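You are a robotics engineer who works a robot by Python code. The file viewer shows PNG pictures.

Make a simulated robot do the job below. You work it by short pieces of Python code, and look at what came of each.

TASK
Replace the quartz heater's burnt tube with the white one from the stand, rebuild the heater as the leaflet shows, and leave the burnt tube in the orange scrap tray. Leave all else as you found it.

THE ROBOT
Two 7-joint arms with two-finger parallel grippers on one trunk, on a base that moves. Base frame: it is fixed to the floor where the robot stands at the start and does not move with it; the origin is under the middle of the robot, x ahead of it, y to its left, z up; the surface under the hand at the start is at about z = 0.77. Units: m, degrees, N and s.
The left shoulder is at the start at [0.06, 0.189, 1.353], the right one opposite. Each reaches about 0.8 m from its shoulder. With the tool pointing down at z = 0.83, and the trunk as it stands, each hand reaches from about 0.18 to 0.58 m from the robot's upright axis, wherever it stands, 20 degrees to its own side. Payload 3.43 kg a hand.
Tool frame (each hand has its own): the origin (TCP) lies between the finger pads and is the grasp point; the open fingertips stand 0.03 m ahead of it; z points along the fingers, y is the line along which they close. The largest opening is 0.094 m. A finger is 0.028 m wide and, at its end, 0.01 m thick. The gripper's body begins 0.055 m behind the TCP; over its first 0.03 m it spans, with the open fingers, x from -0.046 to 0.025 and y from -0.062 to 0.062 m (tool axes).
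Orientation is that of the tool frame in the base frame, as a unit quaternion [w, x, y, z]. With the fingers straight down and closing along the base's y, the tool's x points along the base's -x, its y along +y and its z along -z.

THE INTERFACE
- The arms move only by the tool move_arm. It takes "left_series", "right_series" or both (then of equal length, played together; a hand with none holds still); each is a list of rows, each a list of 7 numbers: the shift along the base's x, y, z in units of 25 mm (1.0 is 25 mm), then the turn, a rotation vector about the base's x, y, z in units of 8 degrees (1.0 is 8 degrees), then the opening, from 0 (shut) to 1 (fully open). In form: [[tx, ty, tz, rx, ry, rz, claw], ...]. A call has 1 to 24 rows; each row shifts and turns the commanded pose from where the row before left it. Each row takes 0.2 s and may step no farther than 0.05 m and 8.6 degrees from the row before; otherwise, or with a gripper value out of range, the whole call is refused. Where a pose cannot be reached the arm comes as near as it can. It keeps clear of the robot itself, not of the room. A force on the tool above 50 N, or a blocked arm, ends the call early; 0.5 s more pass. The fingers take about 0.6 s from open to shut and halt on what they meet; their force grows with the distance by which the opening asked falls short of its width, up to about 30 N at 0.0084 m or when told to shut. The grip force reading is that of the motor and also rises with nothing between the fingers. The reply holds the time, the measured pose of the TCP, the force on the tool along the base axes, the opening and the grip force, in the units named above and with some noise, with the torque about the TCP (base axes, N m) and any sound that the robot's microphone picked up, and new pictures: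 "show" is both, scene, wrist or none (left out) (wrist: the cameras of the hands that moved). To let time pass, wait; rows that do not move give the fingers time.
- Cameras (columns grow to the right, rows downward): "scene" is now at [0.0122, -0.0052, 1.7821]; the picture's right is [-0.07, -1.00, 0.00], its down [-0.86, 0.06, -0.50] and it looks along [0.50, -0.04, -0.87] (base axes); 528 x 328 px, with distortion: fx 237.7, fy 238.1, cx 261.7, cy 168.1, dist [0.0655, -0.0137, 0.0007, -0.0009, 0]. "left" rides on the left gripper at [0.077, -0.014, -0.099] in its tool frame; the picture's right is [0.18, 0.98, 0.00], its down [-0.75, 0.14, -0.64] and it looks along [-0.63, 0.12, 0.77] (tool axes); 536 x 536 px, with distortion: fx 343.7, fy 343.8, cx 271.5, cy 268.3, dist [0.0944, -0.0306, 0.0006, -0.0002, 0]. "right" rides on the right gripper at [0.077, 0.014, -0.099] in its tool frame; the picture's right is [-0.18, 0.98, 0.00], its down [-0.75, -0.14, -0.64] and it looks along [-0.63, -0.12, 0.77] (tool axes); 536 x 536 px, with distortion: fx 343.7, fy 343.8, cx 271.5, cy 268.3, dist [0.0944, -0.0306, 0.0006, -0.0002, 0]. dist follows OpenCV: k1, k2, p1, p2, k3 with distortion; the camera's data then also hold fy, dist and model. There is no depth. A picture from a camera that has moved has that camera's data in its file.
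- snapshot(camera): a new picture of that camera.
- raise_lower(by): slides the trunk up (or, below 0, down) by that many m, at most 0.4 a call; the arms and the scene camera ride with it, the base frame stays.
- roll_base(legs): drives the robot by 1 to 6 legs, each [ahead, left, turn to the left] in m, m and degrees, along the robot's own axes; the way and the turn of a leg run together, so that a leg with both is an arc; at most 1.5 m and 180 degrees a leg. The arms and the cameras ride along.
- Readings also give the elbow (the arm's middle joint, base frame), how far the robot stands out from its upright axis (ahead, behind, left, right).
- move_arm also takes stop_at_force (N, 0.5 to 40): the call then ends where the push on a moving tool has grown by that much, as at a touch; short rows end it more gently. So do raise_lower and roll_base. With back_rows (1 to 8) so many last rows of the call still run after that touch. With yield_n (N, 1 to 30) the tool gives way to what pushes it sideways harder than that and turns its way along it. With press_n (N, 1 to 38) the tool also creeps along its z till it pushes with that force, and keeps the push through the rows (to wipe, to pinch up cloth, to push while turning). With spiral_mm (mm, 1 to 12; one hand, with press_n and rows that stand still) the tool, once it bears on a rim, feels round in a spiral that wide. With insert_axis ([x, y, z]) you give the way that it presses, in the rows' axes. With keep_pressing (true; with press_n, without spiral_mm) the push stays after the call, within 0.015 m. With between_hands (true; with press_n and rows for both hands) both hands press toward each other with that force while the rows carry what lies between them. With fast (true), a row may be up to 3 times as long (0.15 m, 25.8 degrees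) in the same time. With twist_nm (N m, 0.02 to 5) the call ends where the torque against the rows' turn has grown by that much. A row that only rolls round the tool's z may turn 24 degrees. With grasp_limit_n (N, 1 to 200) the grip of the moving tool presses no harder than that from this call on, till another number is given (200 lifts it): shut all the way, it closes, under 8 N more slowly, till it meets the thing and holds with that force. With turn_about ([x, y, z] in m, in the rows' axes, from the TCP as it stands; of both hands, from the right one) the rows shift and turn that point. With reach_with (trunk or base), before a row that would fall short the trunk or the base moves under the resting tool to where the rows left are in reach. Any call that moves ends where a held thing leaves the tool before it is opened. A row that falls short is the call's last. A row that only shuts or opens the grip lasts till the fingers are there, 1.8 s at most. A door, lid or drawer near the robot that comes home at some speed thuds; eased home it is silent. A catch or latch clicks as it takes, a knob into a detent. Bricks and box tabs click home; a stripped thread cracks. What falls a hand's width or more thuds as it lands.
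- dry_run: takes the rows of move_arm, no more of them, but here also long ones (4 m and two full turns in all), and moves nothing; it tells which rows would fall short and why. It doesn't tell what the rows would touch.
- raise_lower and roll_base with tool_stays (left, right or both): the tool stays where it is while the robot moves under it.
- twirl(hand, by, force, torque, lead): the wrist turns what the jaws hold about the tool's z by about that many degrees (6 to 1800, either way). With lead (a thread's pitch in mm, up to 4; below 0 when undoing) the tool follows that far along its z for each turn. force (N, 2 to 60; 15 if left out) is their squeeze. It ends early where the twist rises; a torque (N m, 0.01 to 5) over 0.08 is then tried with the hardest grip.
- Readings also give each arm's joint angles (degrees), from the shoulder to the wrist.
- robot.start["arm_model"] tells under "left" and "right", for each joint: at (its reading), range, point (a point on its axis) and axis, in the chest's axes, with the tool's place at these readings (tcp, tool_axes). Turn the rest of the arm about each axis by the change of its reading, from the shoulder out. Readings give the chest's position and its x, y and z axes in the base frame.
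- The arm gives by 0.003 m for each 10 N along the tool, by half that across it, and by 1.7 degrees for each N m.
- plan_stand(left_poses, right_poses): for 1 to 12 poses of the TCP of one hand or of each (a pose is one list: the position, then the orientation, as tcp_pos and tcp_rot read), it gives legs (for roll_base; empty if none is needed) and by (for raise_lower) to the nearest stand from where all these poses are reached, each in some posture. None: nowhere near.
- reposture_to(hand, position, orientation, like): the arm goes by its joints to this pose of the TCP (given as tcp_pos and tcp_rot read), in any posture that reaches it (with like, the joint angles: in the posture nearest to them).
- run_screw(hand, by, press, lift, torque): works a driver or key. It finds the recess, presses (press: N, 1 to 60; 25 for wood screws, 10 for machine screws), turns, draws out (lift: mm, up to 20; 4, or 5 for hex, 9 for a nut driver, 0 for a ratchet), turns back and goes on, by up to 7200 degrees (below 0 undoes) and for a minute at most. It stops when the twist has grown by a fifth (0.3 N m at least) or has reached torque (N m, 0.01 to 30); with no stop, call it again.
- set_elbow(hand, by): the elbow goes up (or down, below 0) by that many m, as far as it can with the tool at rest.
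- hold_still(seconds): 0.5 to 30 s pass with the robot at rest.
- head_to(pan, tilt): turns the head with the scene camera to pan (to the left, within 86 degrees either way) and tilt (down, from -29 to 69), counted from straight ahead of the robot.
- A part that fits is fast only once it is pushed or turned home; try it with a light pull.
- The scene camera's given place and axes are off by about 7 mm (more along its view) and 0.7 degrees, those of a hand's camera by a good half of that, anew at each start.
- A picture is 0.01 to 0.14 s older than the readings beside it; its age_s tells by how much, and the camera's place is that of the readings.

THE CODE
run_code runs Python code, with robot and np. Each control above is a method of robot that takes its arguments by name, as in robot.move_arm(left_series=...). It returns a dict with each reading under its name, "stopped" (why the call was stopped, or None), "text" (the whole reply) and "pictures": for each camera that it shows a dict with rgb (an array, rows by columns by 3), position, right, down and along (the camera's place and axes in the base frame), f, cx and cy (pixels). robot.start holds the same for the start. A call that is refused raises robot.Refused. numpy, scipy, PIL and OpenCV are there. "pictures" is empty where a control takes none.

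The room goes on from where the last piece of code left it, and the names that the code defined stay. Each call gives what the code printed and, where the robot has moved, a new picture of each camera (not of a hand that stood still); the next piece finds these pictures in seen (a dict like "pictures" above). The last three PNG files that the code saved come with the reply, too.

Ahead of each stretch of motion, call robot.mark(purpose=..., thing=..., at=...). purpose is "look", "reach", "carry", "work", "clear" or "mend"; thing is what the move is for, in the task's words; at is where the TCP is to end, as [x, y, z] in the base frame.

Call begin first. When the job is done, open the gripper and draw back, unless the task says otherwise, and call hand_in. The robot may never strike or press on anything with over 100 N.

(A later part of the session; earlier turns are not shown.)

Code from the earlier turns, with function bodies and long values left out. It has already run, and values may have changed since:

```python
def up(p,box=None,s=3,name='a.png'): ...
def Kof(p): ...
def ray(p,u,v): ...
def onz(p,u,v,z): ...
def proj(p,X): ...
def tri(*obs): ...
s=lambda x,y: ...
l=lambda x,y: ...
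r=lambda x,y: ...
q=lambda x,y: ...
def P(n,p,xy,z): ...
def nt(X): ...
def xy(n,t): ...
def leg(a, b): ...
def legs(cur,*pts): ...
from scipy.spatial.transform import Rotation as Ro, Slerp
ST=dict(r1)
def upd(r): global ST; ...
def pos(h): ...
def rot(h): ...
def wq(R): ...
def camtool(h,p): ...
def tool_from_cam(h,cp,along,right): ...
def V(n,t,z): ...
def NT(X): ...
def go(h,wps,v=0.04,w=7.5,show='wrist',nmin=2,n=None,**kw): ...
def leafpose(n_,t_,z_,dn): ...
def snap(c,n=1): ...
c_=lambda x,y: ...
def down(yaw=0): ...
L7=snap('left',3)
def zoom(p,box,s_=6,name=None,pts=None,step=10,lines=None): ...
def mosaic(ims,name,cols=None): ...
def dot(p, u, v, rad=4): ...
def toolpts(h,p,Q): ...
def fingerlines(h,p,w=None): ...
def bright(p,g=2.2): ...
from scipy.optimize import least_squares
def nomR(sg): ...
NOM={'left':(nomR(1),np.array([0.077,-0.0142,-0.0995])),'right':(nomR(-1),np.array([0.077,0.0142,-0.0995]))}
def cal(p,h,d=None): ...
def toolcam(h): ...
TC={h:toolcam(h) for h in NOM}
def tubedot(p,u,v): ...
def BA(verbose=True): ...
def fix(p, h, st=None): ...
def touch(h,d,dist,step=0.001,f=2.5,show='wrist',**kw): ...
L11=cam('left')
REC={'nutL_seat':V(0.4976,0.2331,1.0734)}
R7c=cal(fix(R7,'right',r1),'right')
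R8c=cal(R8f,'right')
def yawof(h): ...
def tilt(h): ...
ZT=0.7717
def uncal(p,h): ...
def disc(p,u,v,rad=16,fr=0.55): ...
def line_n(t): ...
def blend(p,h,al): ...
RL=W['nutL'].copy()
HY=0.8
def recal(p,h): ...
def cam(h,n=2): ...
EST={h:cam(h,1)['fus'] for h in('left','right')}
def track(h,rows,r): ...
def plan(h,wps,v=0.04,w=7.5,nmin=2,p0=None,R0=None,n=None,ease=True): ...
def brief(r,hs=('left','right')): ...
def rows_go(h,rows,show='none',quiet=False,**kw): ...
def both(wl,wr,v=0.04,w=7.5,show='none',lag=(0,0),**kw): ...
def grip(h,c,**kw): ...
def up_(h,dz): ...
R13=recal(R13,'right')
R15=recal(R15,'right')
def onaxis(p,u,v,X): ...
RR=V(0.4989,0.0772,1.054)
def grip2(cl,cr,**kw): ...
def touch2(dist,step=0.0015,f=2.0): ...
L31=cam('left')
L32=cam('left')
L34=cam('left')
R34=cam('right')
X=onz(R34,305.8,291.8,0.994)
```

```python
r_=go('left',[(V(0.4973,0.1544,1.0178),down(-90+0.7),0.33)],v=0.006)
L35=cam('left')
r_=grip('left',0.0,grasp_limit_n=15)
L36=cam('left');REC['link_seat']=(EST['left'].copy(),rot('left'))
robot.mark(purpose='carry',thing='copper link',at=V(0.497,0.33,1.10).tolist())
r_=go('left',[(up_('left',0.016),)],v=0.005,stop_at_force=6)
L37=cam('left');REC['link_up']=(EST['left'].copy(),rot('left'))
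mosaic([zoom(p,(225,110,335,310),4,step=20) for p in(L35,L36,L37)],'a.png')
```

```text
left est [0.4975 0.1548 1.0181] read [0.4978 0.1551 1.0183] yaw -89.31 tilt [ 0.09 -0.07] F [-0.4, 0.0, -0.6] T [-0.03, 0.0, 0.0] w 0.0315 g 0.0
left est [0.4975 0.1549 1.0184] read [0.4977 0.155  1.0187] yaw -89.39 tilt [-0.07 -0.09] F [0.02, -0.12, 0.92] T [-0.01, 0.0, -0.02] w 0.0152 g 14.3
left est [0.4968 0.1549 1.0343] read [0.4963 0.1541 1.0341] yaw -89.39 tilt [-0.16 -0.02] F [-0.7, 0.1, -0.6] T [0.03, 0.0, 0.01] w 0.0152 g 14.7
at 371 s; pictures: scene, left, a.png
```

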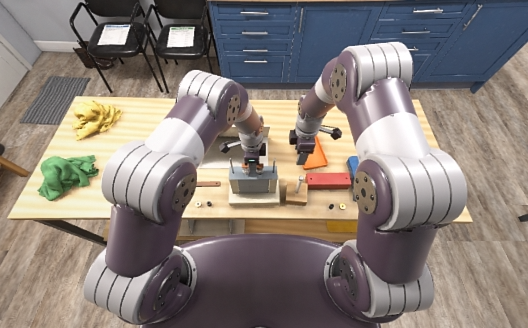

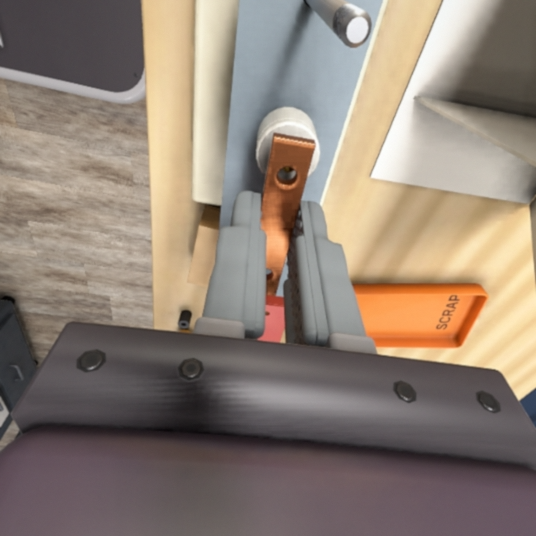

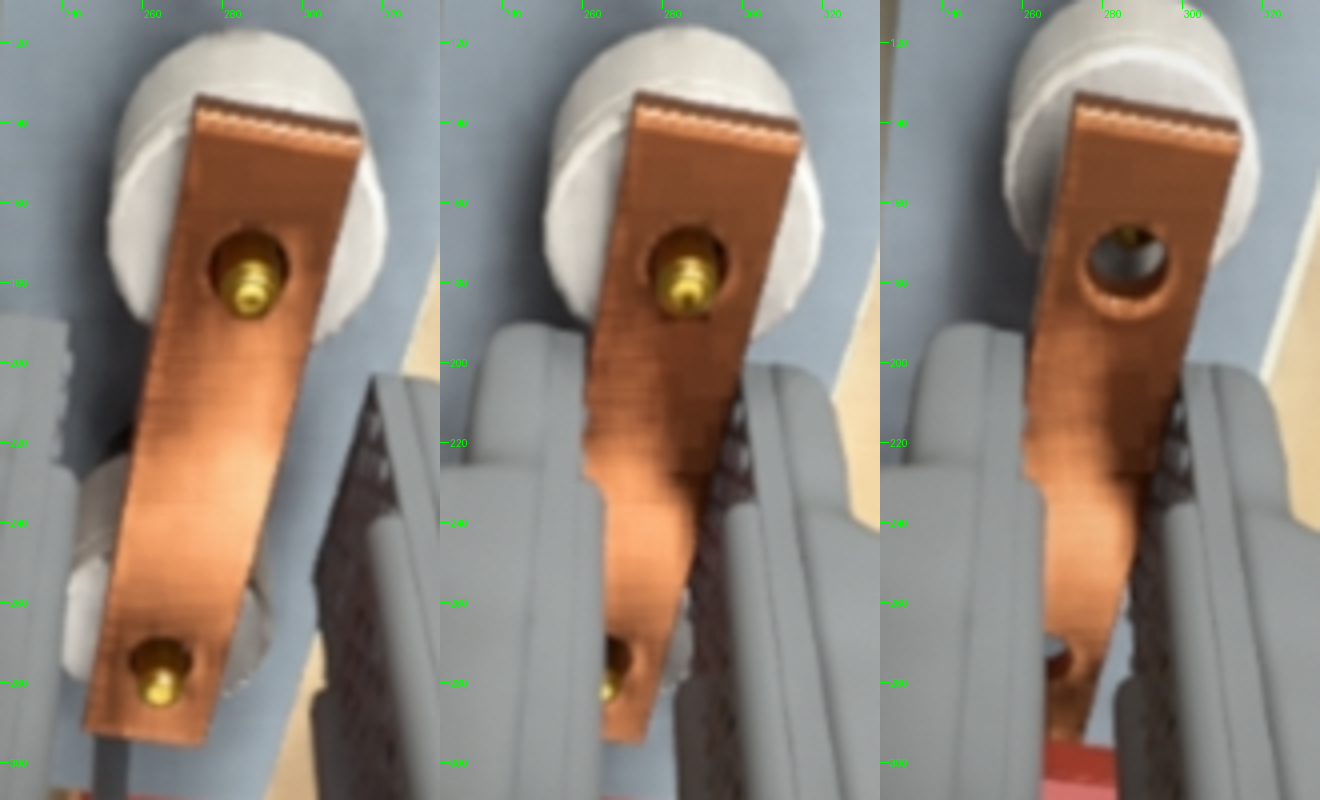

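```python
def vcam(h,p_,R_):
    q_=dict(L7);C,o=NOM[h];R=R_.as_matrix();q_['position']=np.array(p_)+R@o;q_['right'],q_['down'],q_['along']=(R@C).T;return cal(q_,h)
TB=V(0.4976,0.1285,0.0)
pts=[TB+[0,0,z] for z in(0.955,0.985,1.02,1.06)]+[V(0.497,0.1805,0.96)]
for cand,yw in[((0.41,0.28,1.10),-90),((0.40,0.25,1.10),-90),((0.39,0.24,1.10),-70),((0.38,0.22,1.10),-60),((0.37,0.24,1.08),-80),((0.38,0.20,1.14),-60)]:
    print(cand,yw,proj(vcam('left',V(*cand),down(yw)),pts).round().tolist())
```

```text
(0.41, 0.28, 1.1) -90 [[331.0, 299.0], [335.0, 322.0], [341.0, 354.0], [350.0, 398.0], [348.0, 263.0]]
(0.4, 0.25, 1.1) -90 [[350.0, 279.0], [356.0, 302.0], [365.0, 333.0], [377.0, 377.0], [371.0, 238.0]]
(0.39, 0.24, 1.1) -70 [[310.0, 289.0], [313.0, 312.0], [317.0, 343.0], [322.0, 387.0], [343.0, 256.0]]
(0.38, 0.22, 1.1) -60 [[304.0, 286.0], [306.0, 308.0], [310.0, 339.0], [315.0, 384.0], [344.0, 257.0]]
(0.37, 0.24, 1.08) -80 [[359.0, 303.0], [366.0, 328.0], [376.0, 363.0], [391.0, 413.0], [392.0, 266.0]]
(0.38, 0.2, 1.14) -60 [[314.0, 249.0], [317.0, 267.0], [322.0, 293.0], [327.0, 328.0], [354.0, 218.0]]
at 371 s; pictures: none, as the robot has not moved
```

```python
def about(axis_nt,deg): a=V(*axis_nt); return Ro.from_rotvec(a/np.linalg.norm(a)*np.radians(deg))
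Rw=about((1,0,0),-38)*down(-90);pw=V(0.41,0.315,1.10)
print(NT(Rw.as_matrix()[:,2]),proj(vcam('left',pw,Rw),pts).round().tolist())
wl=[(up_('left',0.03),),(V(0.465,0.18,1.105),down(-89.5)),(pw,Rw)]
print(robot.dry_run(left_series=plan('left',wl))['text'])
robot.mark(purpose='reach',thing='cap of the burnt tube',at=V(0.4975,0.1283,1.005).tolist())
r_=both(wl,[(V(0.4976,0.10,1.115),),(V(0.4976,0.1283,1.10),),(V(0.4976,0.1283,1.05),down(90+HY),0.45)],lag=(0,4))
L38=cam('left');R38=cam('right')
zoom(R38,(200,110,360,310),5,'a.png',step=10)
u=proj(L38,TB+[0,0,.98])[0];zoom(L38,(u[0]-70,u[1]-70,u[0]+70,u[1]+60),7,'b.png',step=10)
```

```text
[ 0.     -0.6157 -0.788 ] [[347.0, 177.0], [345.0, 204.0], [343.0, 238.0], [340.0, 277.0], [368.0, 154.0]]
every row is in reach
left est [0.411  0.3154 1.0994] read [0.4119 0.3156 1.0987] yaw -89.72 tilt [  0.29 -35.23] F [0.5, 0.0, -0.3] T [0.0, -0.01, -0.01] w 0.0152 g 14.7
right est [0.4991 0.1283 1.0501] read [0.5005 0.128  1.0497] yaw 91.09 tilt [-0.1   0.23] F [0.8, -0.3, -0.1] T [-0.03, 0.01, 0.04] w 0.0422 g 0.1
at 374 s; pictures: scene, right, left, a.png, b.png
```

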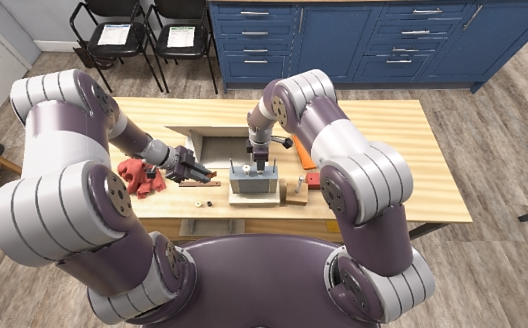

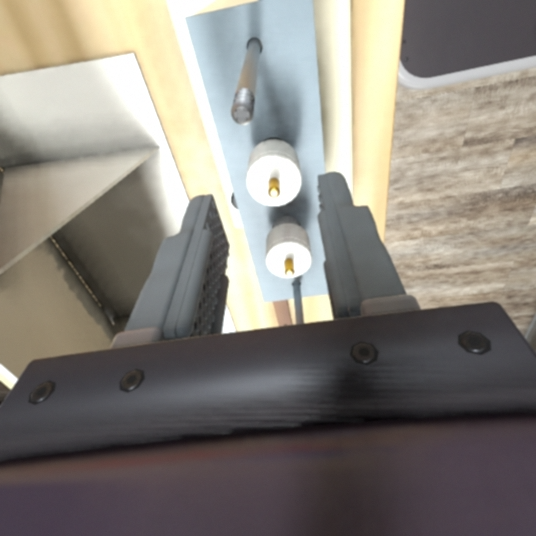

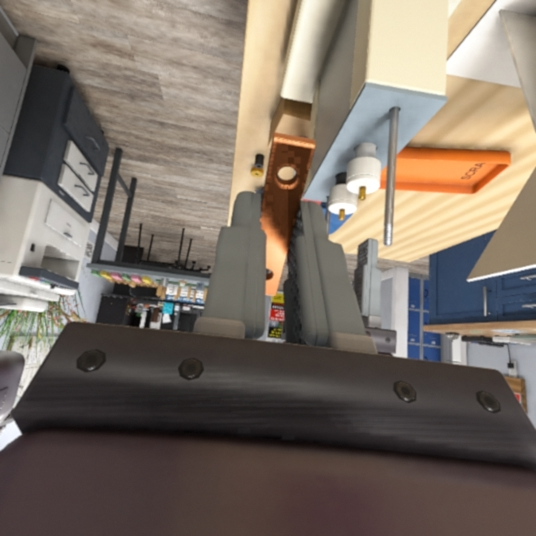

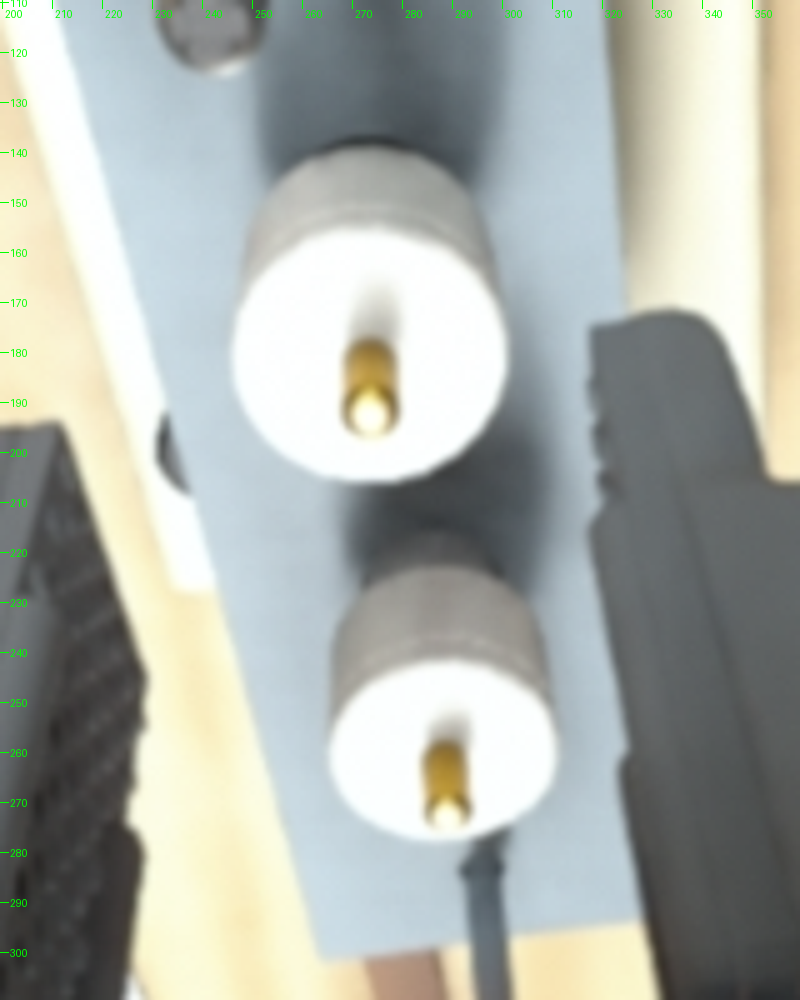

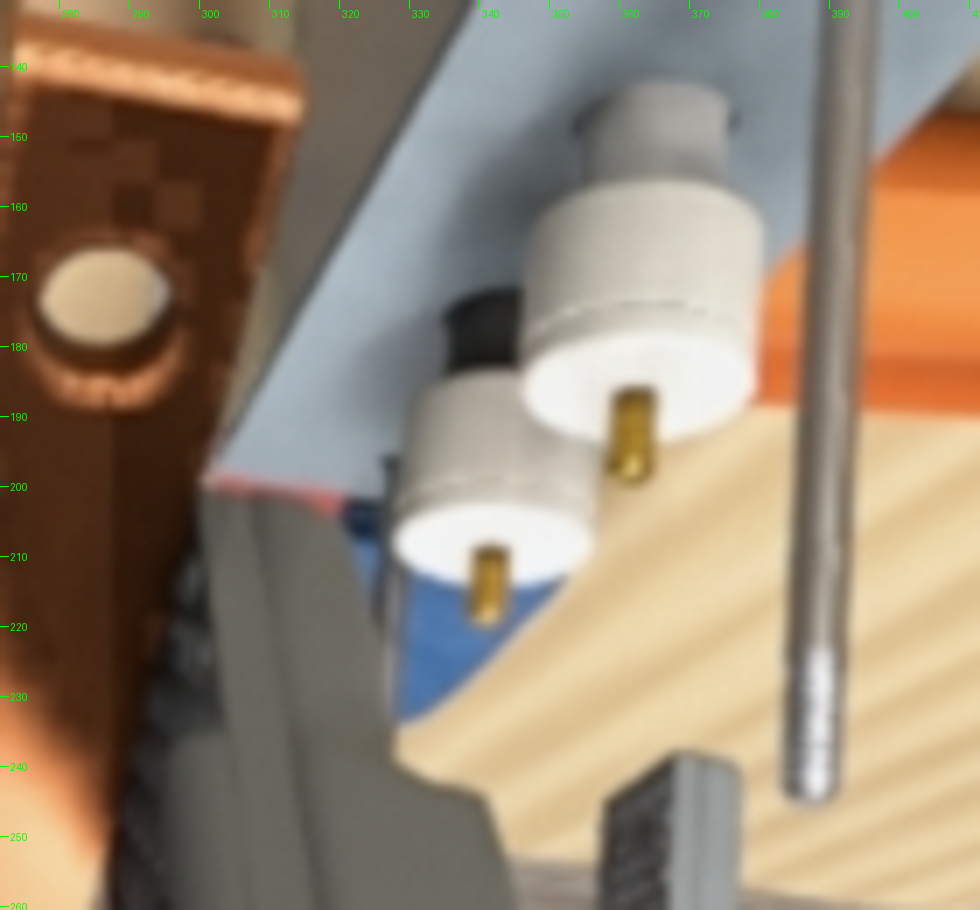

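```python
X,e=tri((R38,273.6,181.0),(L38,341.8,208.6));print('cap top',NT(X),e);CAP=X.copy()
X2,e=tri((R38,288.4,260.0),(L38,362.5,186.2));print('capL top',NT(X2),e)
X,e=tri((R38,273.7,192.5),(L38,341.2,218.6));print('pin',NT(X),e)
X,e=tri((R38,288.6,272),(L38,361.8,197.6));print('pinL',NT(X),e)
def rim(p,u,v,C,rad):
    # height at which the ray meets the near side of an upright cylinder
    o,d=ray(p,u,v); a=d[:2]@d[:2]; f=o[:2]-C[:2]; b=f@d[:2]; s_=(-b-np.sqrt(b*b-a*(f@f-rad*rad)))/a; return (o+s_*d)[2]
print('cap dia',np.linalg.norm(onz(R38,246,181,CAP[2])-onz(R38,301,181,CAP[2])))
print('cap bottom',rim(L38,343,183.3,CAP,.0132),rim(L38,365,156,X2,.0132),rim(R38,273.5,138.5,CAP,.0132),'plate',rim(L38,366,141.8,X2,.009),rim(L38,344,171.6,CAP,.009))
print('tube dia',np.linalg.norm(onz(L38,354.8,152,0.958)-onz(L38,375.8,152,0.958)),'hole',np.linalg.norm(onz(L38,353,148,0.955)-onz(L38,377.5,148,0.955)))
r_=go('right',[([CAP[0],CAP[1],1.0045],down(90+HY),0.40)],v=0.015)
R39=cam('right')
r_=grip('right',0.0,grasp_limit_n=15)
R40=cam('right');REC['cap_seat']=(EST['right'].copy(),rot('right'))
robot.mark(purpose='carry',thing='cap of the burnt tube',at=V(0.425,-0.13,ZT+0.036).tolist())
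r_=go('right',[(up_('right',0.026),)],v=0.006,stop_at_force=6)
R41=cam('right');L41=cam('left')
mosaic([zoom(p,(215,130,335,300),4,step=20) for p in(R39,R40,R41)],'a.png')
zoom(L41,(300,130,410,270),7,'b.png')
```

```text
cap top [0.4983 0.1286 0.9886] [0.0003, 0.0003]
capL top [0.4977 0.1804 0.9885] [0.0003, 0.0003]
pin [0.4983 0.1291 0.9994] [0.0004, 0.0004]
pinL [0.4979 0.1806 0.999 ] [0.0005, 0.0005]
cap dia 0.0276283614078034
cap bottom 0.9677927231108859 0.9680865343034993 0.9676148602322681 plate 0.9525636506759239 0.9531585613957085
tube dia 0.017389300165838308 hole 0.020254709873704962
right est [0.4978 0.1287 1.0051] read [0.4965 0.1289 1.0054] yaw 90.61 tilt [ 0.43 -0.2 ] F [0.2, 0.2, -0.9] T [-0.03, -0.01, -0.02] w 0.037 g 0.0
right est [0.4974 0.1287 1.0052] read [0.4966 0.1286 1.0054] yaw 90.61 tilt [ 0.28 -0.38] F [0.21, 0.14, 0.18] T [-0.03, -0.01, -0.03] w 0.0275 g 14.2
right est [0.4982 0.128  1.0313] read [0.4981 0.127  1.0316] yaw 90.61 tilt [ 0.28 -0.38] F [0.0, -0.8, -0.7] T [-0.01, 0.02, -0.02] w 0.0273 g 13.6
at 378 s; pictures: scene, right, a.png, b.png
```

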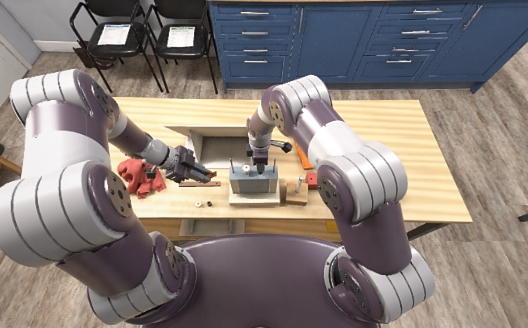

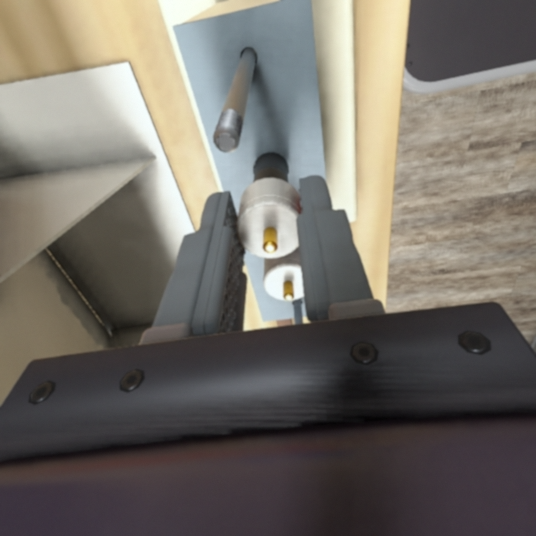

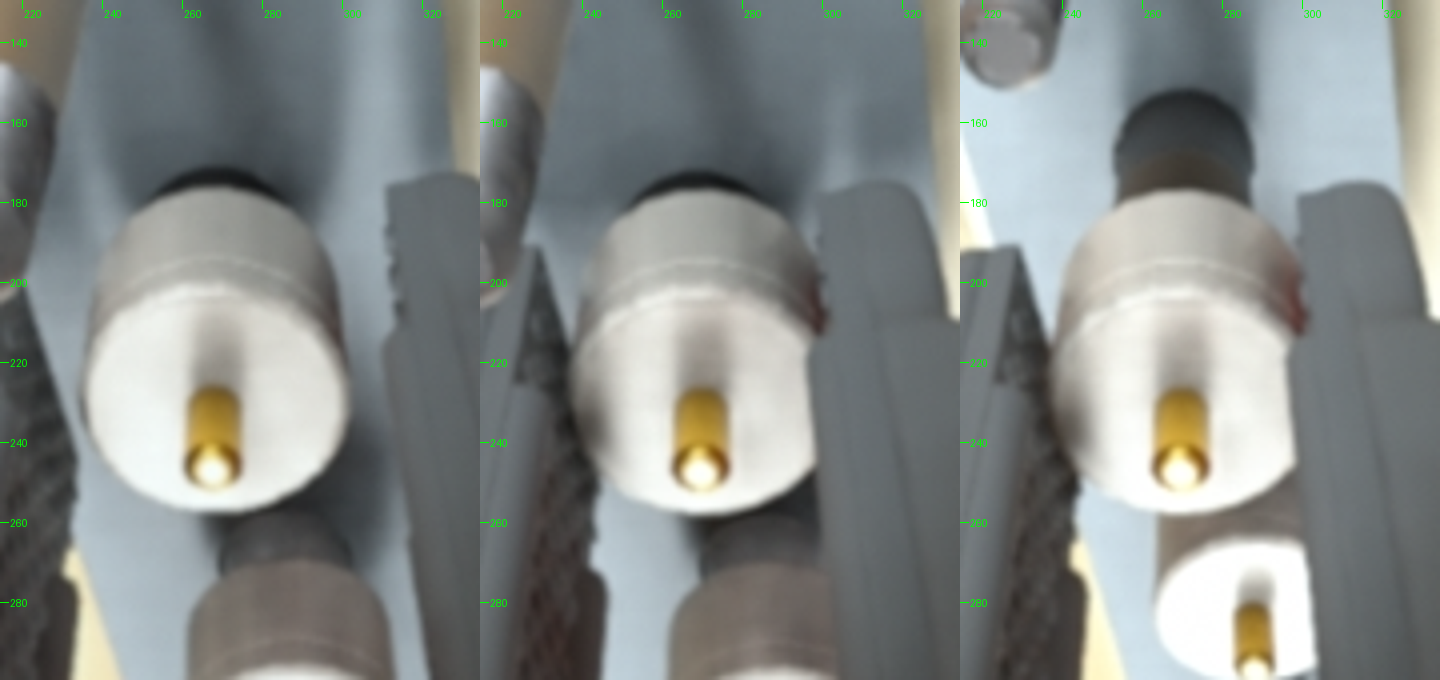

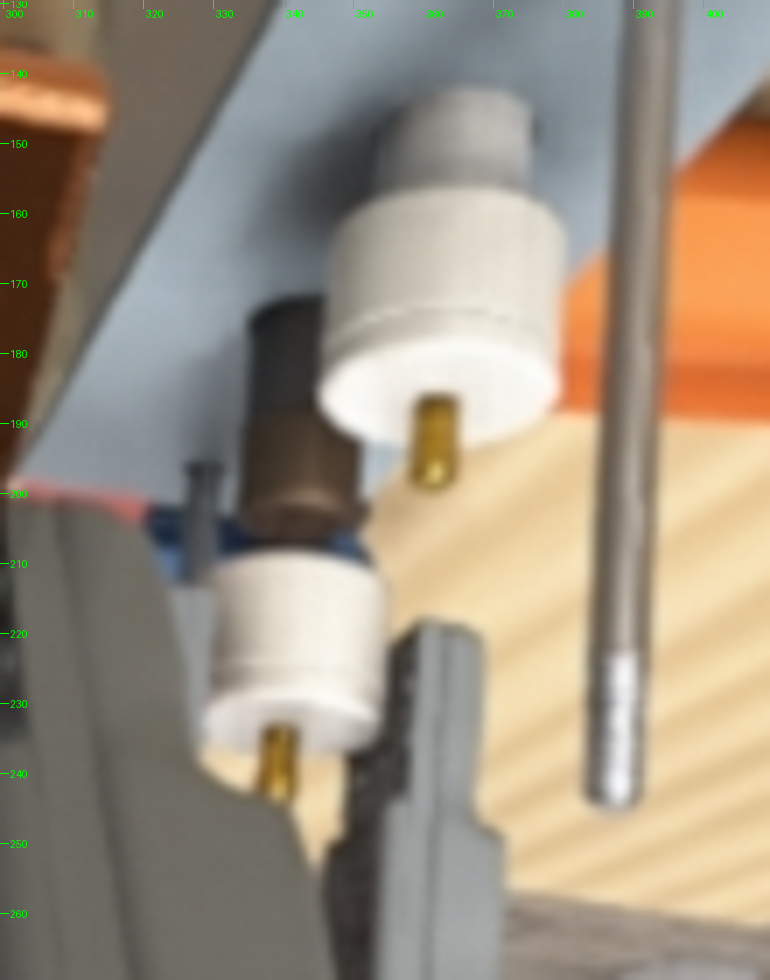

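```python
r_=go('right',[(V(0.492,0.125,1.085),),(V(0.455,0.08,1.11),),(V(0.43,-0.11,1.06),),(V(0.425,-0.13,0.97),),(V(0.425,-0.13,ZT+0.037+0.006),down(90+HY))])
r_=touch('right',[0,0,-1],0.012,step=0.0015,f=2.0)
assert r_['stopped']
REC['cap_tab']=(EST['right'].copy(),rot('right'))
robot.mark(purpose='clear',thing='cap of the burnt tube',at=V(0.425,-0.13,0.88).tolist())
r_=grip('right',0.45,quiet=True)
R42=cam('right');L42=cam('left')
mosaic([zoom(R42,(215,130,335,300),5,step=20),zoom(L42,(300,130,410,270),6)],'a.png')
```

```text
right est [ 0.4247 -0.1298  0.8148] read [ 0.4238 -0.1296  0.8149] yaw 90.77 tilt [0.12 0.5 ] F [0.8, -0.8, 0.2] T [-0.01, 0.03, 0.02] w 0.0273 g 13.7
STOPPED stopped in row 7 (right hand): the force on the tool changed by as much as was asked; the commanded pose now lies on the row's line, as far along as the tool got
right est [ 0.4251 -0.1297  0.807 ] read [ 0.4254 -0.1299  0.8068] yaw 90.61 tilt [0.13 0.34] F [-0.5, -0.1, 0.2] T [0.01, -0.02, 0.0] w 0.0273 g 13.7
at 384 s; pictures: scene, right, a.png
```

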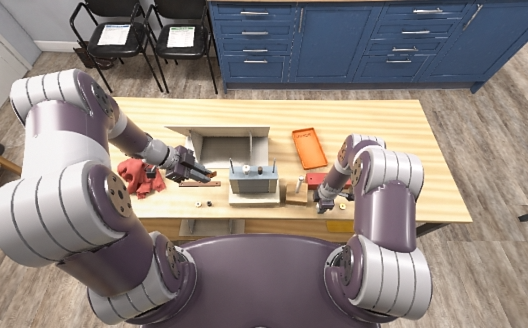

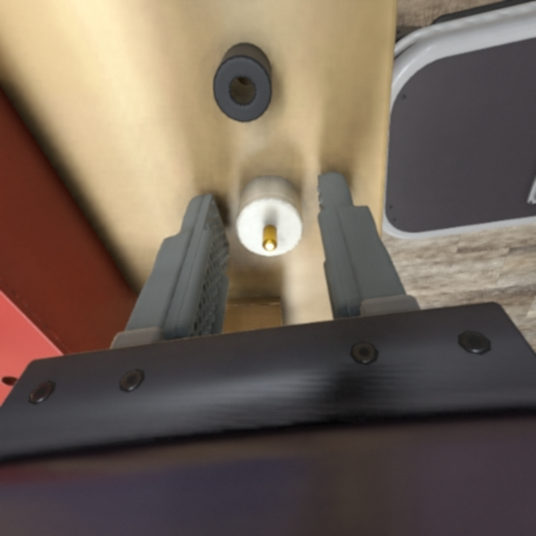

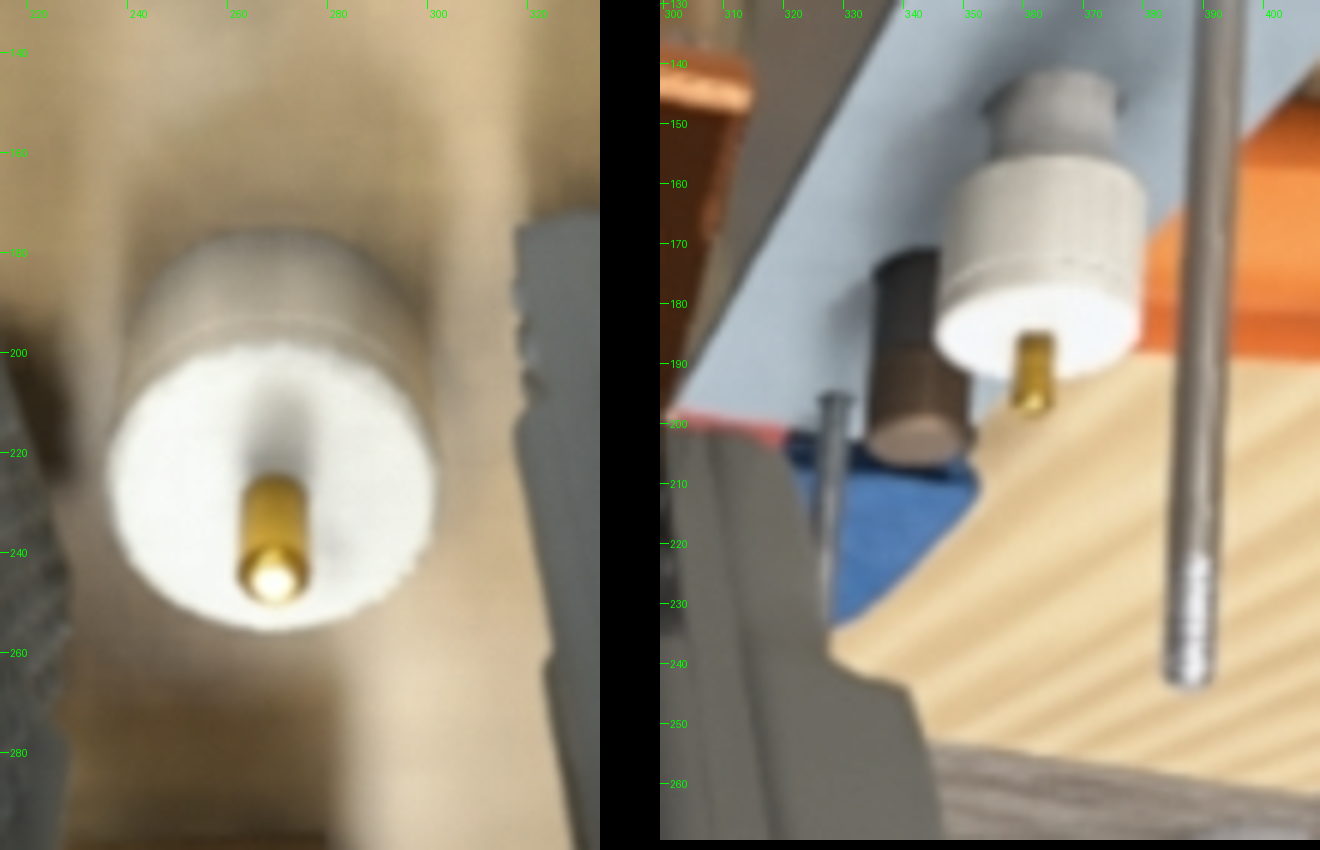

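```python
c=cal(TC['left'],'left')
def onx(p,u,v,x): o,d=ray(p,u,v); return o+d*(x-o[0])/d[0]
print([onx(c,*uv,.0136).round(4) for uv in[(140,175),(128,190),(120,207),(101,208),(80,240),(60,260),(25,300),(0,335)]])
X=onaxis(L42,342.3,202.6,CAP);print('burnt top',NT(X));BT=V(0.4979,0.1286,0.984)
R34=recal(R34,'right');R7c=recal(R7c,'right');R8c=recal(R8c,'right')
mosaic([zoom(R7c,(190,205,310,325),6),zoom(R13,(85,175,255,320),5)],'a.png')
for z in(0.785,0.79): print([NT(onz(R7c,*uv,z))[:2] for uv in[(200.5,240.5),(256,219.5),(296,299),(249,314.5)]])
print(NT(tri((R7c,200.5,240.5),(R13,98.5,222))[0]))
AM=robot.start['arm_model']
def FK(h,J):
    m=AM[h];R=np.eye(3);t_=np.zeros(3);P_=[]
    for i in range(7):
        a=np.array(m['axis'][i]);a/=np.linalg.norm(a);p=np.array(m['point'][i]);P_.append(R@p+t_)
        Ri=Ro.from_rotvec(a*np.radians(J[i]-m['at'][i])).as_matrix(); t_=t_+R@(p-Ri@p);R=R@Ri
    return R@np.array(m['tcp'])+t_,R@np.array(m['tool_axes']).T,P_
def IK(h,p_,R_,J0,dz=0):
    Cx=np.array(ST['chest axes']).T;cp=np.array(ST['chest position'])+[0,0,dz];rg=np.array(AM[h]['range'])
    def f(J):
        a,b,_=FK(h,J);return np.r_[(Cx@a+cp-p_)*1000,Ro.from_matrix(Cx@b@R_.as_matrix().T).as_rotvec()*200,(J-J0)*.003]
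    s_=least_squares(f,np.clip(J0,rg[:,0]+.1,rg[:,1]-.1),bounds=(rg[:,0],rg[:,1]));return s_.x,np.linalg.norm(s_.fun[:6])
print(IK('right',pos('right'),rot('right'),np.array(ST['right_joint angles'])),ST['right_joint angles'],ST['chest position'])
```

```text
[array([ 0.0136, -0.0567,  0.0287]), array([ 0.0136, -0.0574,  0.0159]), array([ 0.0136, -0.0565,  0.004 ]), array([ 0.0136, -0.0617,  0.0017]), array([ 0.0136, -0.061 , -0.0165]), array([ 0.0136, -0.0622, -0.0261]), array([ 0.0136, -0.063 , -0.0413]), array([ 0.0136, -0.0626, -0.0516])]
burnt top [0.4971 0.1282 0.9837]
[array([ 0.6387, -0.1926]), array([ 0.6119, -0.0772]), array([ 0.8309, -0.0332]), array([ 0.8612, -0.1478])]
[array([ 0.6355, -0.1907]), array([ 0.6089, -0.0764]), array([ 0.8259, -0.0327]), array([ 0.8559, -0.1463])]
[ 0.6359 -0.1909  0.7891]
(array([  11.8223,   79.2444,   39.9485,   55.5911,    4.6891,    5.2203,
       -107.2717]), np.float64(5.833980817342824e-06)) [11.8, 78.6, 40.4, 56.2, 4.7, 4.8, -107.3] [0.0578, 0.1185, 1.3553]
at 384 s; pictures: a.png
```

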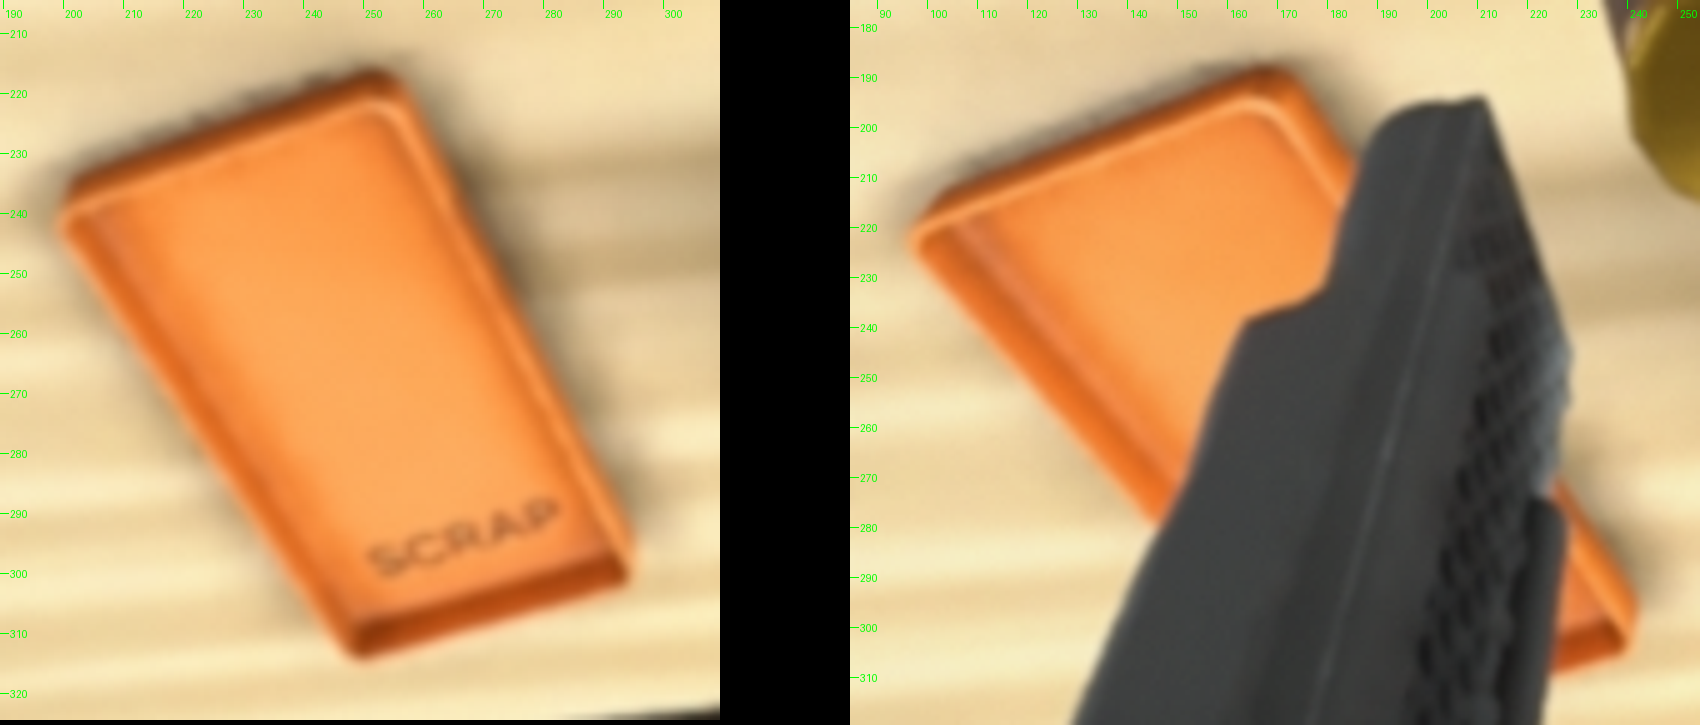

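```python
A=58
def slant(yaw,a): return Ro.from_euler('z',yaw,degrees=True)*about((0,1,0),-a)*down(0)
Rg=slant(HY,A);CR=np.array([0,0,0.027])
pg=np.array([BT[0],BT[1],0.973])-Rg.apply(CR)
print(NT(Rg.as_matrix()[:,2]),NT(pg))
J=np.array([-20,40,30,85,0,-20,20.])
for dz in(0,0.08,0.15):
    J,e=IK('right',pg+[0,0,dz],Rg,J);print(dz,J.round(),round(e,2))
TC_=V(0.7325,-0.111,0);TA=11.6;ax=V(np.cos(np.radians(TA)),np.sin(np.radians(TA)),0)
Rs=slant(TA,90-A)*Ro.from_euler('z',180,degrees=True)
dtool=Rg.inv().apply([0,0,-1]);print('tube dir at lay',NT(Rs.apply(dtool)))
ps=TC_-ax*(0.085-0.011)+[0,0,0.7855]-Rs.apply(CR);print(NT(ps))
for dz in(0,-0.03,-0.05,-0.08):
  for j7 in(-160,160):
    J2,e=IK('right',ps,Rs,np.array([0,90,20,30,0,0,j7*1.]),dz);print(dz,J2.round(),round(e,2))
```

```text
[ 0.848   0.0118 -0.5299] [0.475  0.1283 0.9873]
0 [-42.  59.  44.  85.  39. -64.   6.] 0.0
0.08 [-42.  43.  43.  99.  40. -62.   4.] 0.0
0.15 [-42.  30.  40. 110.  42. -57.  -1.] 0.0
tube dir at lay [0.9796 0.2011 0.    ]
[ 0.646  -0.1288  0.8084]
0 [  11.  120.   -9.   35. -109.  -13.  -91.] 0.01
0 [ 11. 122.   9.   2.  36.  21. 126.] 0.0
-0.03 [  11.  108.   -4.   49.  -79.  -12. -121.] 0.0
-0.03 [ 11. 102.  33.   2.  43.  18. 119.] 0.0
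-0.05 [  11.  101.   -0.   54.  -70.  -13. -130.] 0.0
-0.05 [ 11.  94.  42.   2.  44.  17. 118.] 0.0
-0.08 [  11.   92.    4.   59.  -63.  -13. -137.] 0.0
-0.08 [ 11.  83.  52.   2.  44.  17. 118.] 0.0
at 384 s; pictures: none, as the robot has not moved
```

```python
pre=pg-0.04*Rg.as_matrix()[:,2]
wr=[(up_('right',0.06),down(90)),(V(0.42,-0.125,0.98),slant(70,8)),(V(0.41,-0.05,1.045),slant(40,30),0.36),(V(0.415,0.10,1.04),slant(8,52),0.32),(pre,Rg,0.31)]
rows=plan('right',wr);print(len(rows));d=robot.dry_run(right_series=rows);print(d['text'])
if 'every row' in d['text']:
    robot.mark(purpose='reach',thing='burnt tube',at=pg.tolist())
    r_=rows_go('right',rows);print(ST['right_joint angles'],np.degrees((rot('right')*Rg.inv()).as_rotvec()),NT(pre))
    R43=cam('right');L43=cam('left')
    zoom(R43,(170,80,400,330),4,'a.png',pts=proj(R43,[BT,V(0.4979,0.1286,0.953)]),step=20)
```

```text
17
right hand would fall short: row 12, 13, 14, 15, 16, 17 (row 12: joint 3, 7 at its end (1 is at the shoulder); short by 0.02 m and 5.0 degrees; another posture of the arm reaches the last pose; with reach_with the robot looks for a place from which the rows are in reach)
at 384 s; pictures: scene
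```

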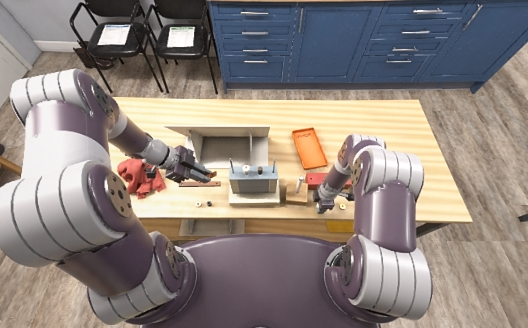

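```python
def sl(az,a,roll): return slant(az,a)*Ro.from_euler('z',-roll,degrees=True)
wr=[(up_('right',0.05),down(90)),(V(0.42,-0.128,0.93),sl(-12,12,90)),(V(0.42,-0.115,1.01),sl(-10,45,60),0.38),(V(0.415,-0.03,1.04),sl(-3,55,25),0.34),(V(0.42,0.10,1.03),sl(0,58,3),0.31),(pre,Rg,0.31)]
rows=plan('right',wr);print(len(rows));d=robot.dry_run(right_series=rows);print(d['text'])
if 'every row' in d['text']:
    robot.mark(purpose='reach',thing='burnt tube',at=pg.tolist())
    r_=rows_go('right',rows);print(ST['right_joint angles'],np.degrees((rot('right')*Rg.inv()).as_rotvec()),NT(pre))
    R43=cam('right');L43=cam('left')
    zoom(R43,(170,80,400,330),4,'a.png',pts=proj(R43,[BT,V(0.4979,0.1286,0.953)]),step=20)
```

```text
19
every row is in reach
right est [0.4418 0.1278 1.0086] read [0.4415 0.1271 1.0081] yaw 1.41 tilt [48.57  1.02] F [-0.3, 0.0, 0.3] T [-0.01, 0.01, 0.05] w 0.0304 g 0.0
[-47.1, 44.0, 66.4, 75.7, 43.5, -62.5, 5.0] [-0.0832  0.0427  0.4634] [0.4411 0.1278 1.0085]
at 389 s; pictures: scene, right, a.png
```

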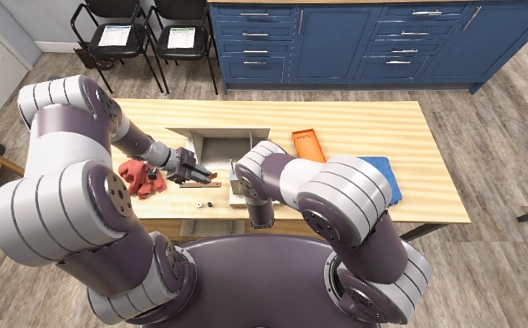

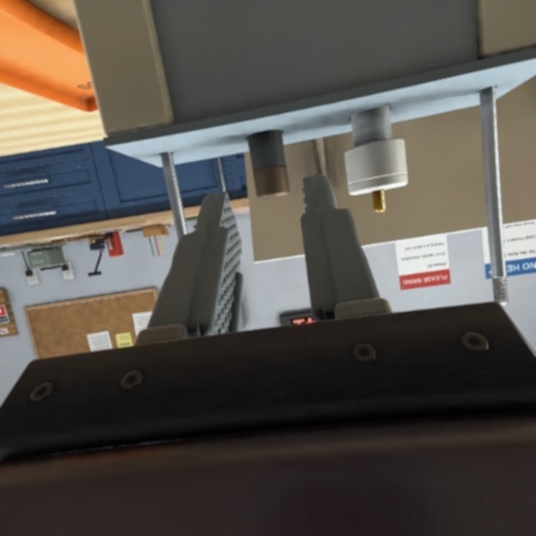

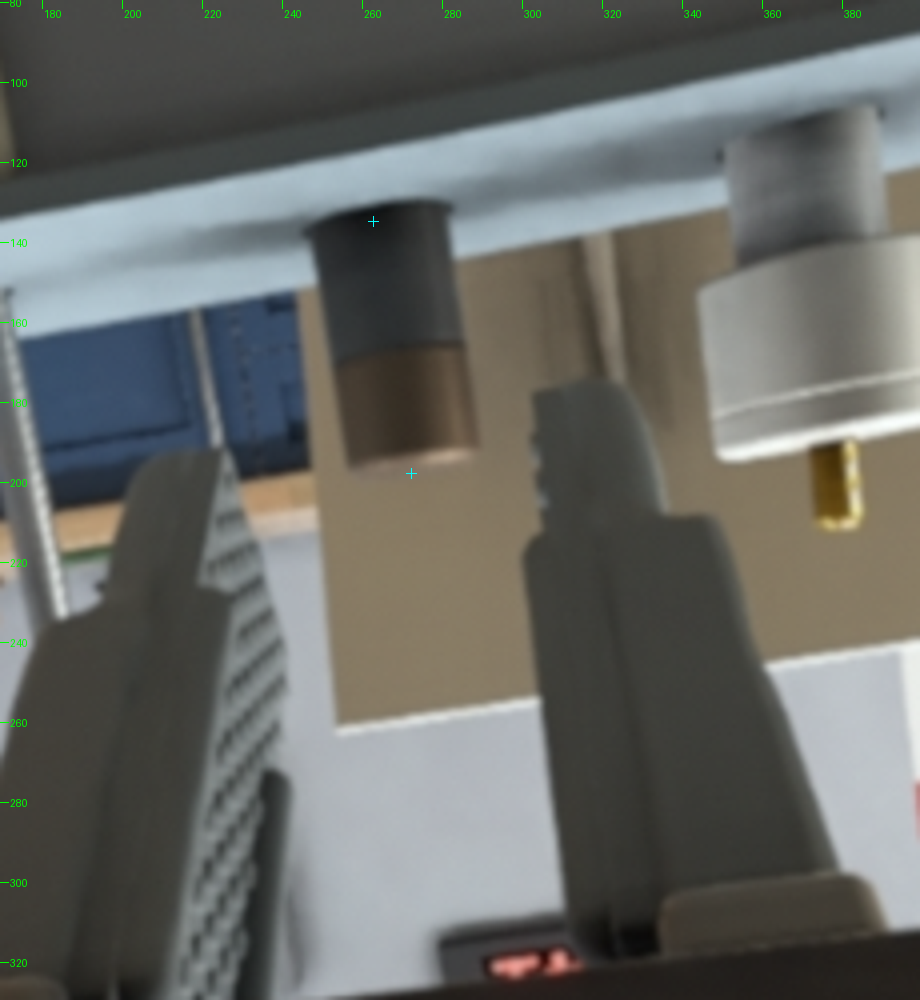

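```python
BT=V(0.4979,0.1289,0.983)
pg=np.array([BT[0],BT[1],0.9722])-Rg.apply(CR)
r_=go('right',[(pg,Rg,0.30)],v=0.012)
R44=cam('right')
r_=grip('right',0.0,grasp_limit_n=20)
R45=cam('right');REC['burnt_seat']=(EST['right'].copy(),rot('right'))
robot.mark(purpose='carry',thing='burnt tube',at=ps.tolist())
r_=go('right',[(up_('right',0.16),)],v=0.01,stop_at_force=6)
R46=cam('right');L46=cam('left')
mosaic([zoom(R45,(200,100,360,300),4,step=20),zoom(L46,(290,130,420,330),4,step=20)],'a.png')
```

```text
right est [0.4748 0.1282 0.9868] read [0.4744 0.1278 0.9871] yaw 0.78 tilt [48.58  0.45] F [0.2, 0.2, 0.4] T [0.01, 0.01, 0.03] w 0.0288 g 0.1
right est [0.4749 0.128  0.9869] read [0.4745 0.1275 0.9874] yaw 0.52 tilt [48.43  0.48] F [-0.11, 0.05, 0.21] T [0.0, 0.0, -0.01] w 0.0171 g 17.6
right est [0.4743 0.1279 1.1469] read [0.4733 0.1269 1.1467] yaw 0.60 tilt [48.43  0.63] F [-1.1, -0.8, 0.2] T [0.03, 0.04, 0.0] w 0.017 g 17.3
at 399 s; pictures: scene, right, a.png
```

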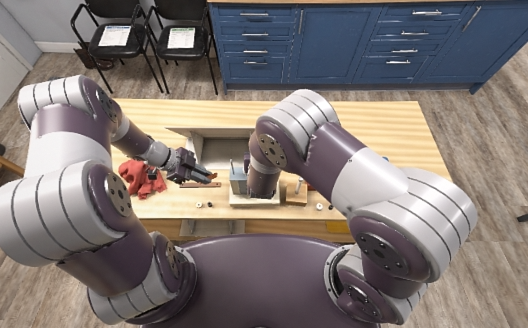

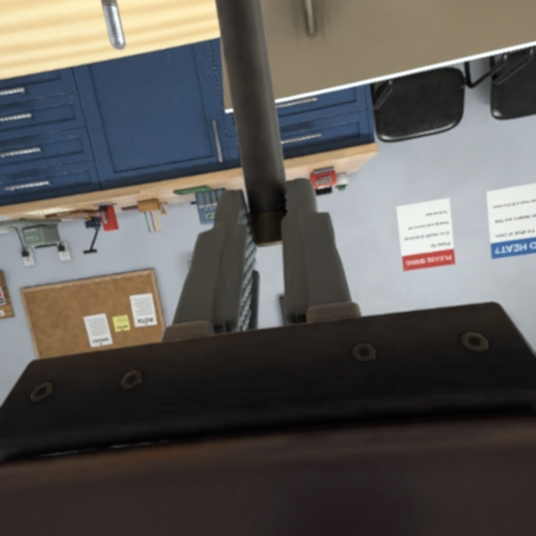

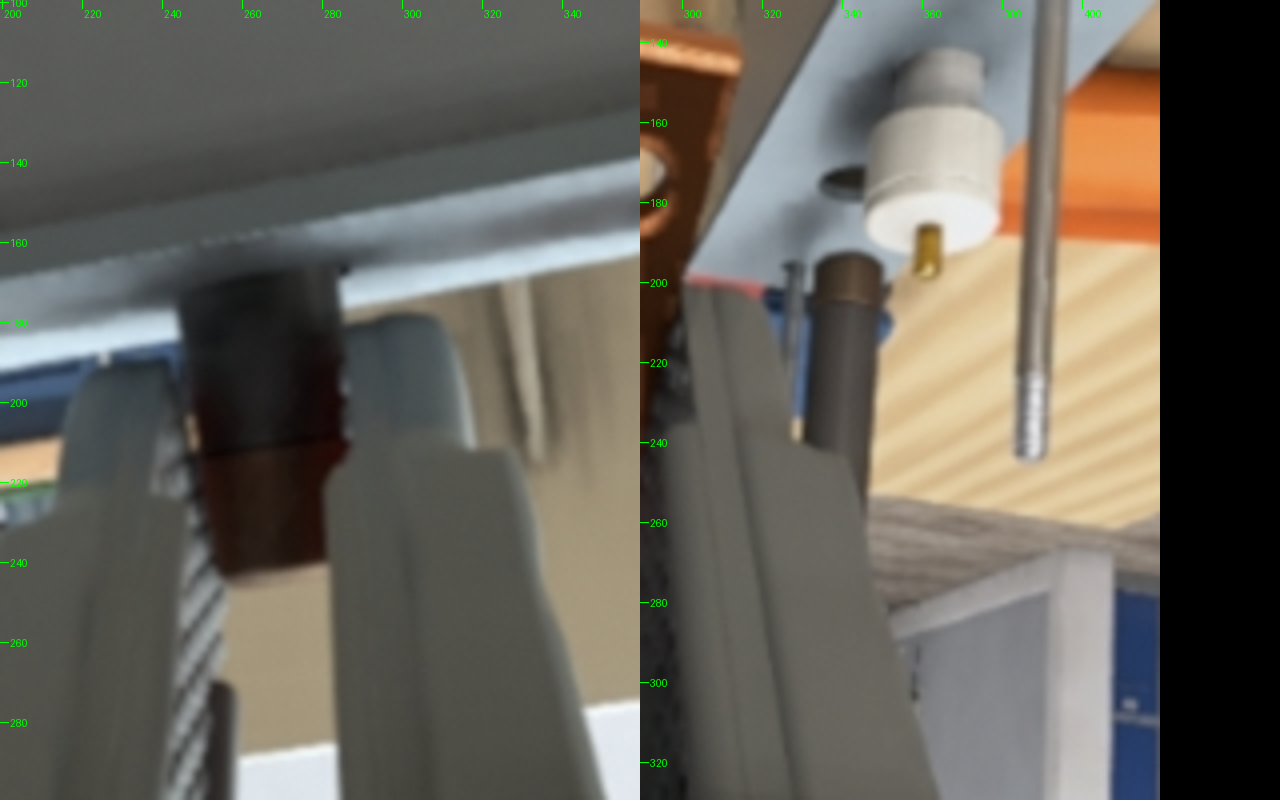

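```python
zb=rim(L46,342,192.2,BT,.0083);TL=0.983+0.16-zb;print(zb,TL)
HOLE=onz(L46,344,175,0.953);print(NT(HOLE))
def crp(X,R_): return (np.array(X)-R_.apply(CR),R_)
b=(np.array([0,0,-1.])+V(np.cos(np.radians(HY)),np.sin(np.radians(HY)),0));b/=np.linalg.norm(b)
def Rmid(f,sg): return Ro.from_euler('z',(TA-HY)*f,degrees=True)*Ro.from_rotvec(b*np.pi*f*sg)*Rg
print(np.degrees((Rmid(1,-1)*Rs.inv()).magnitude()))
XS=TC_-ax*(TL/2-0.011)+[0,0,0.7835]
def path(sg):
    w_=[crp(V(0.468,0.115,1.15),Rg),crp(V(0.465,0.03,1.16),Rg)]
    a0=V(0.47,-0.06,1.16);a1=XS+[0,0,0.09]-ax*0.02
    for f in np.linspace(0,1,7): w_.append(crp(a0+(a1-a0)*f*np.array([1,1,f**.5]),Rmid(f,sg)))
    w_.append(crp(XS+[0,0,0.014],Rs));return w_
for sg in(-1,1):
    rows=plan('right',path(sg),v=0.04,w=8.2);print(len(rows))
    rr=plan('right',path(sg),n=24);print(sg,robot.dry_run(right_series=rr)['text'])
    J=np.array(ST['right_joint angles'])
    for p_,R_ in path(sg):
        J,e=IK('right',p_,R_,J);print(J.round(),round(e,1))
```

```text
0.9758377510420756 0.16716224895792442
[0.4972 0.1283 0.953 ]
1.319757986054046e-14
32
-1 every row is in reach
[-45.  10.  61. 104.  46. -55.  -4.] 0.0
[-27.   2.  65. 114.  26. -59.   1.] 0.0
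[  0.  -0.  67. 117.  -1. -62.  -0.] 0.0
[ 12.   6.  66. 107. -22. -56. -25.] 0.0
[ 17.  16.  64.  94. -39. -48. -46.] 0.0
[ 18.  28.  60.  80. -52. -38. -64.] 0.0
[ 17.  41.  56.  65. -63. -29. -82.] 0.0
[  15.   56.   52.   49.  -73.  -20. -100.] 0.0
[  12.   77.   43.   31.  -85.  -12. -115.] 0.0
[  11.  115.    1.   30. -111.  -13.  -88.] 0.0
30
1 right hand would fall short: row 21, 22, 23, 24 (row 21: joint 7 at its end (1 is at the shoulder); short by 0.009 m and 4.0 degrees; another posture of the arm reaches the last pose; with reach_with the robot looks for a place from which the rows are in reach)
[-45.  10.  61. 104.  46. -55.  -4.] 0.0
[-27.   2.  65. 114.  26. -59.   1.] 0.0
[  0.  -0.  67. 117.  -1. -62.  -0.] 0.0
[ -2.   6.  66. 109.   7. -57.  25.] 0.0
[ -2.  15.  64.  98.  12. -50.  50.] 0.0
[ -0.  25.  61.  87.  14. -40.  75.] 0.0
[  3.  39.  56.  73.   9. -28. 104.] 0.0
[  8.  58.  43.  63. -11. -19. 146.] 0.0
[  9.  98. -12.  79. -12. -18. 172.] 27.2
[  7. 117. -12.  49.  -8.  -6. 172.] 32.3
at 399 s; pictures: scene
```

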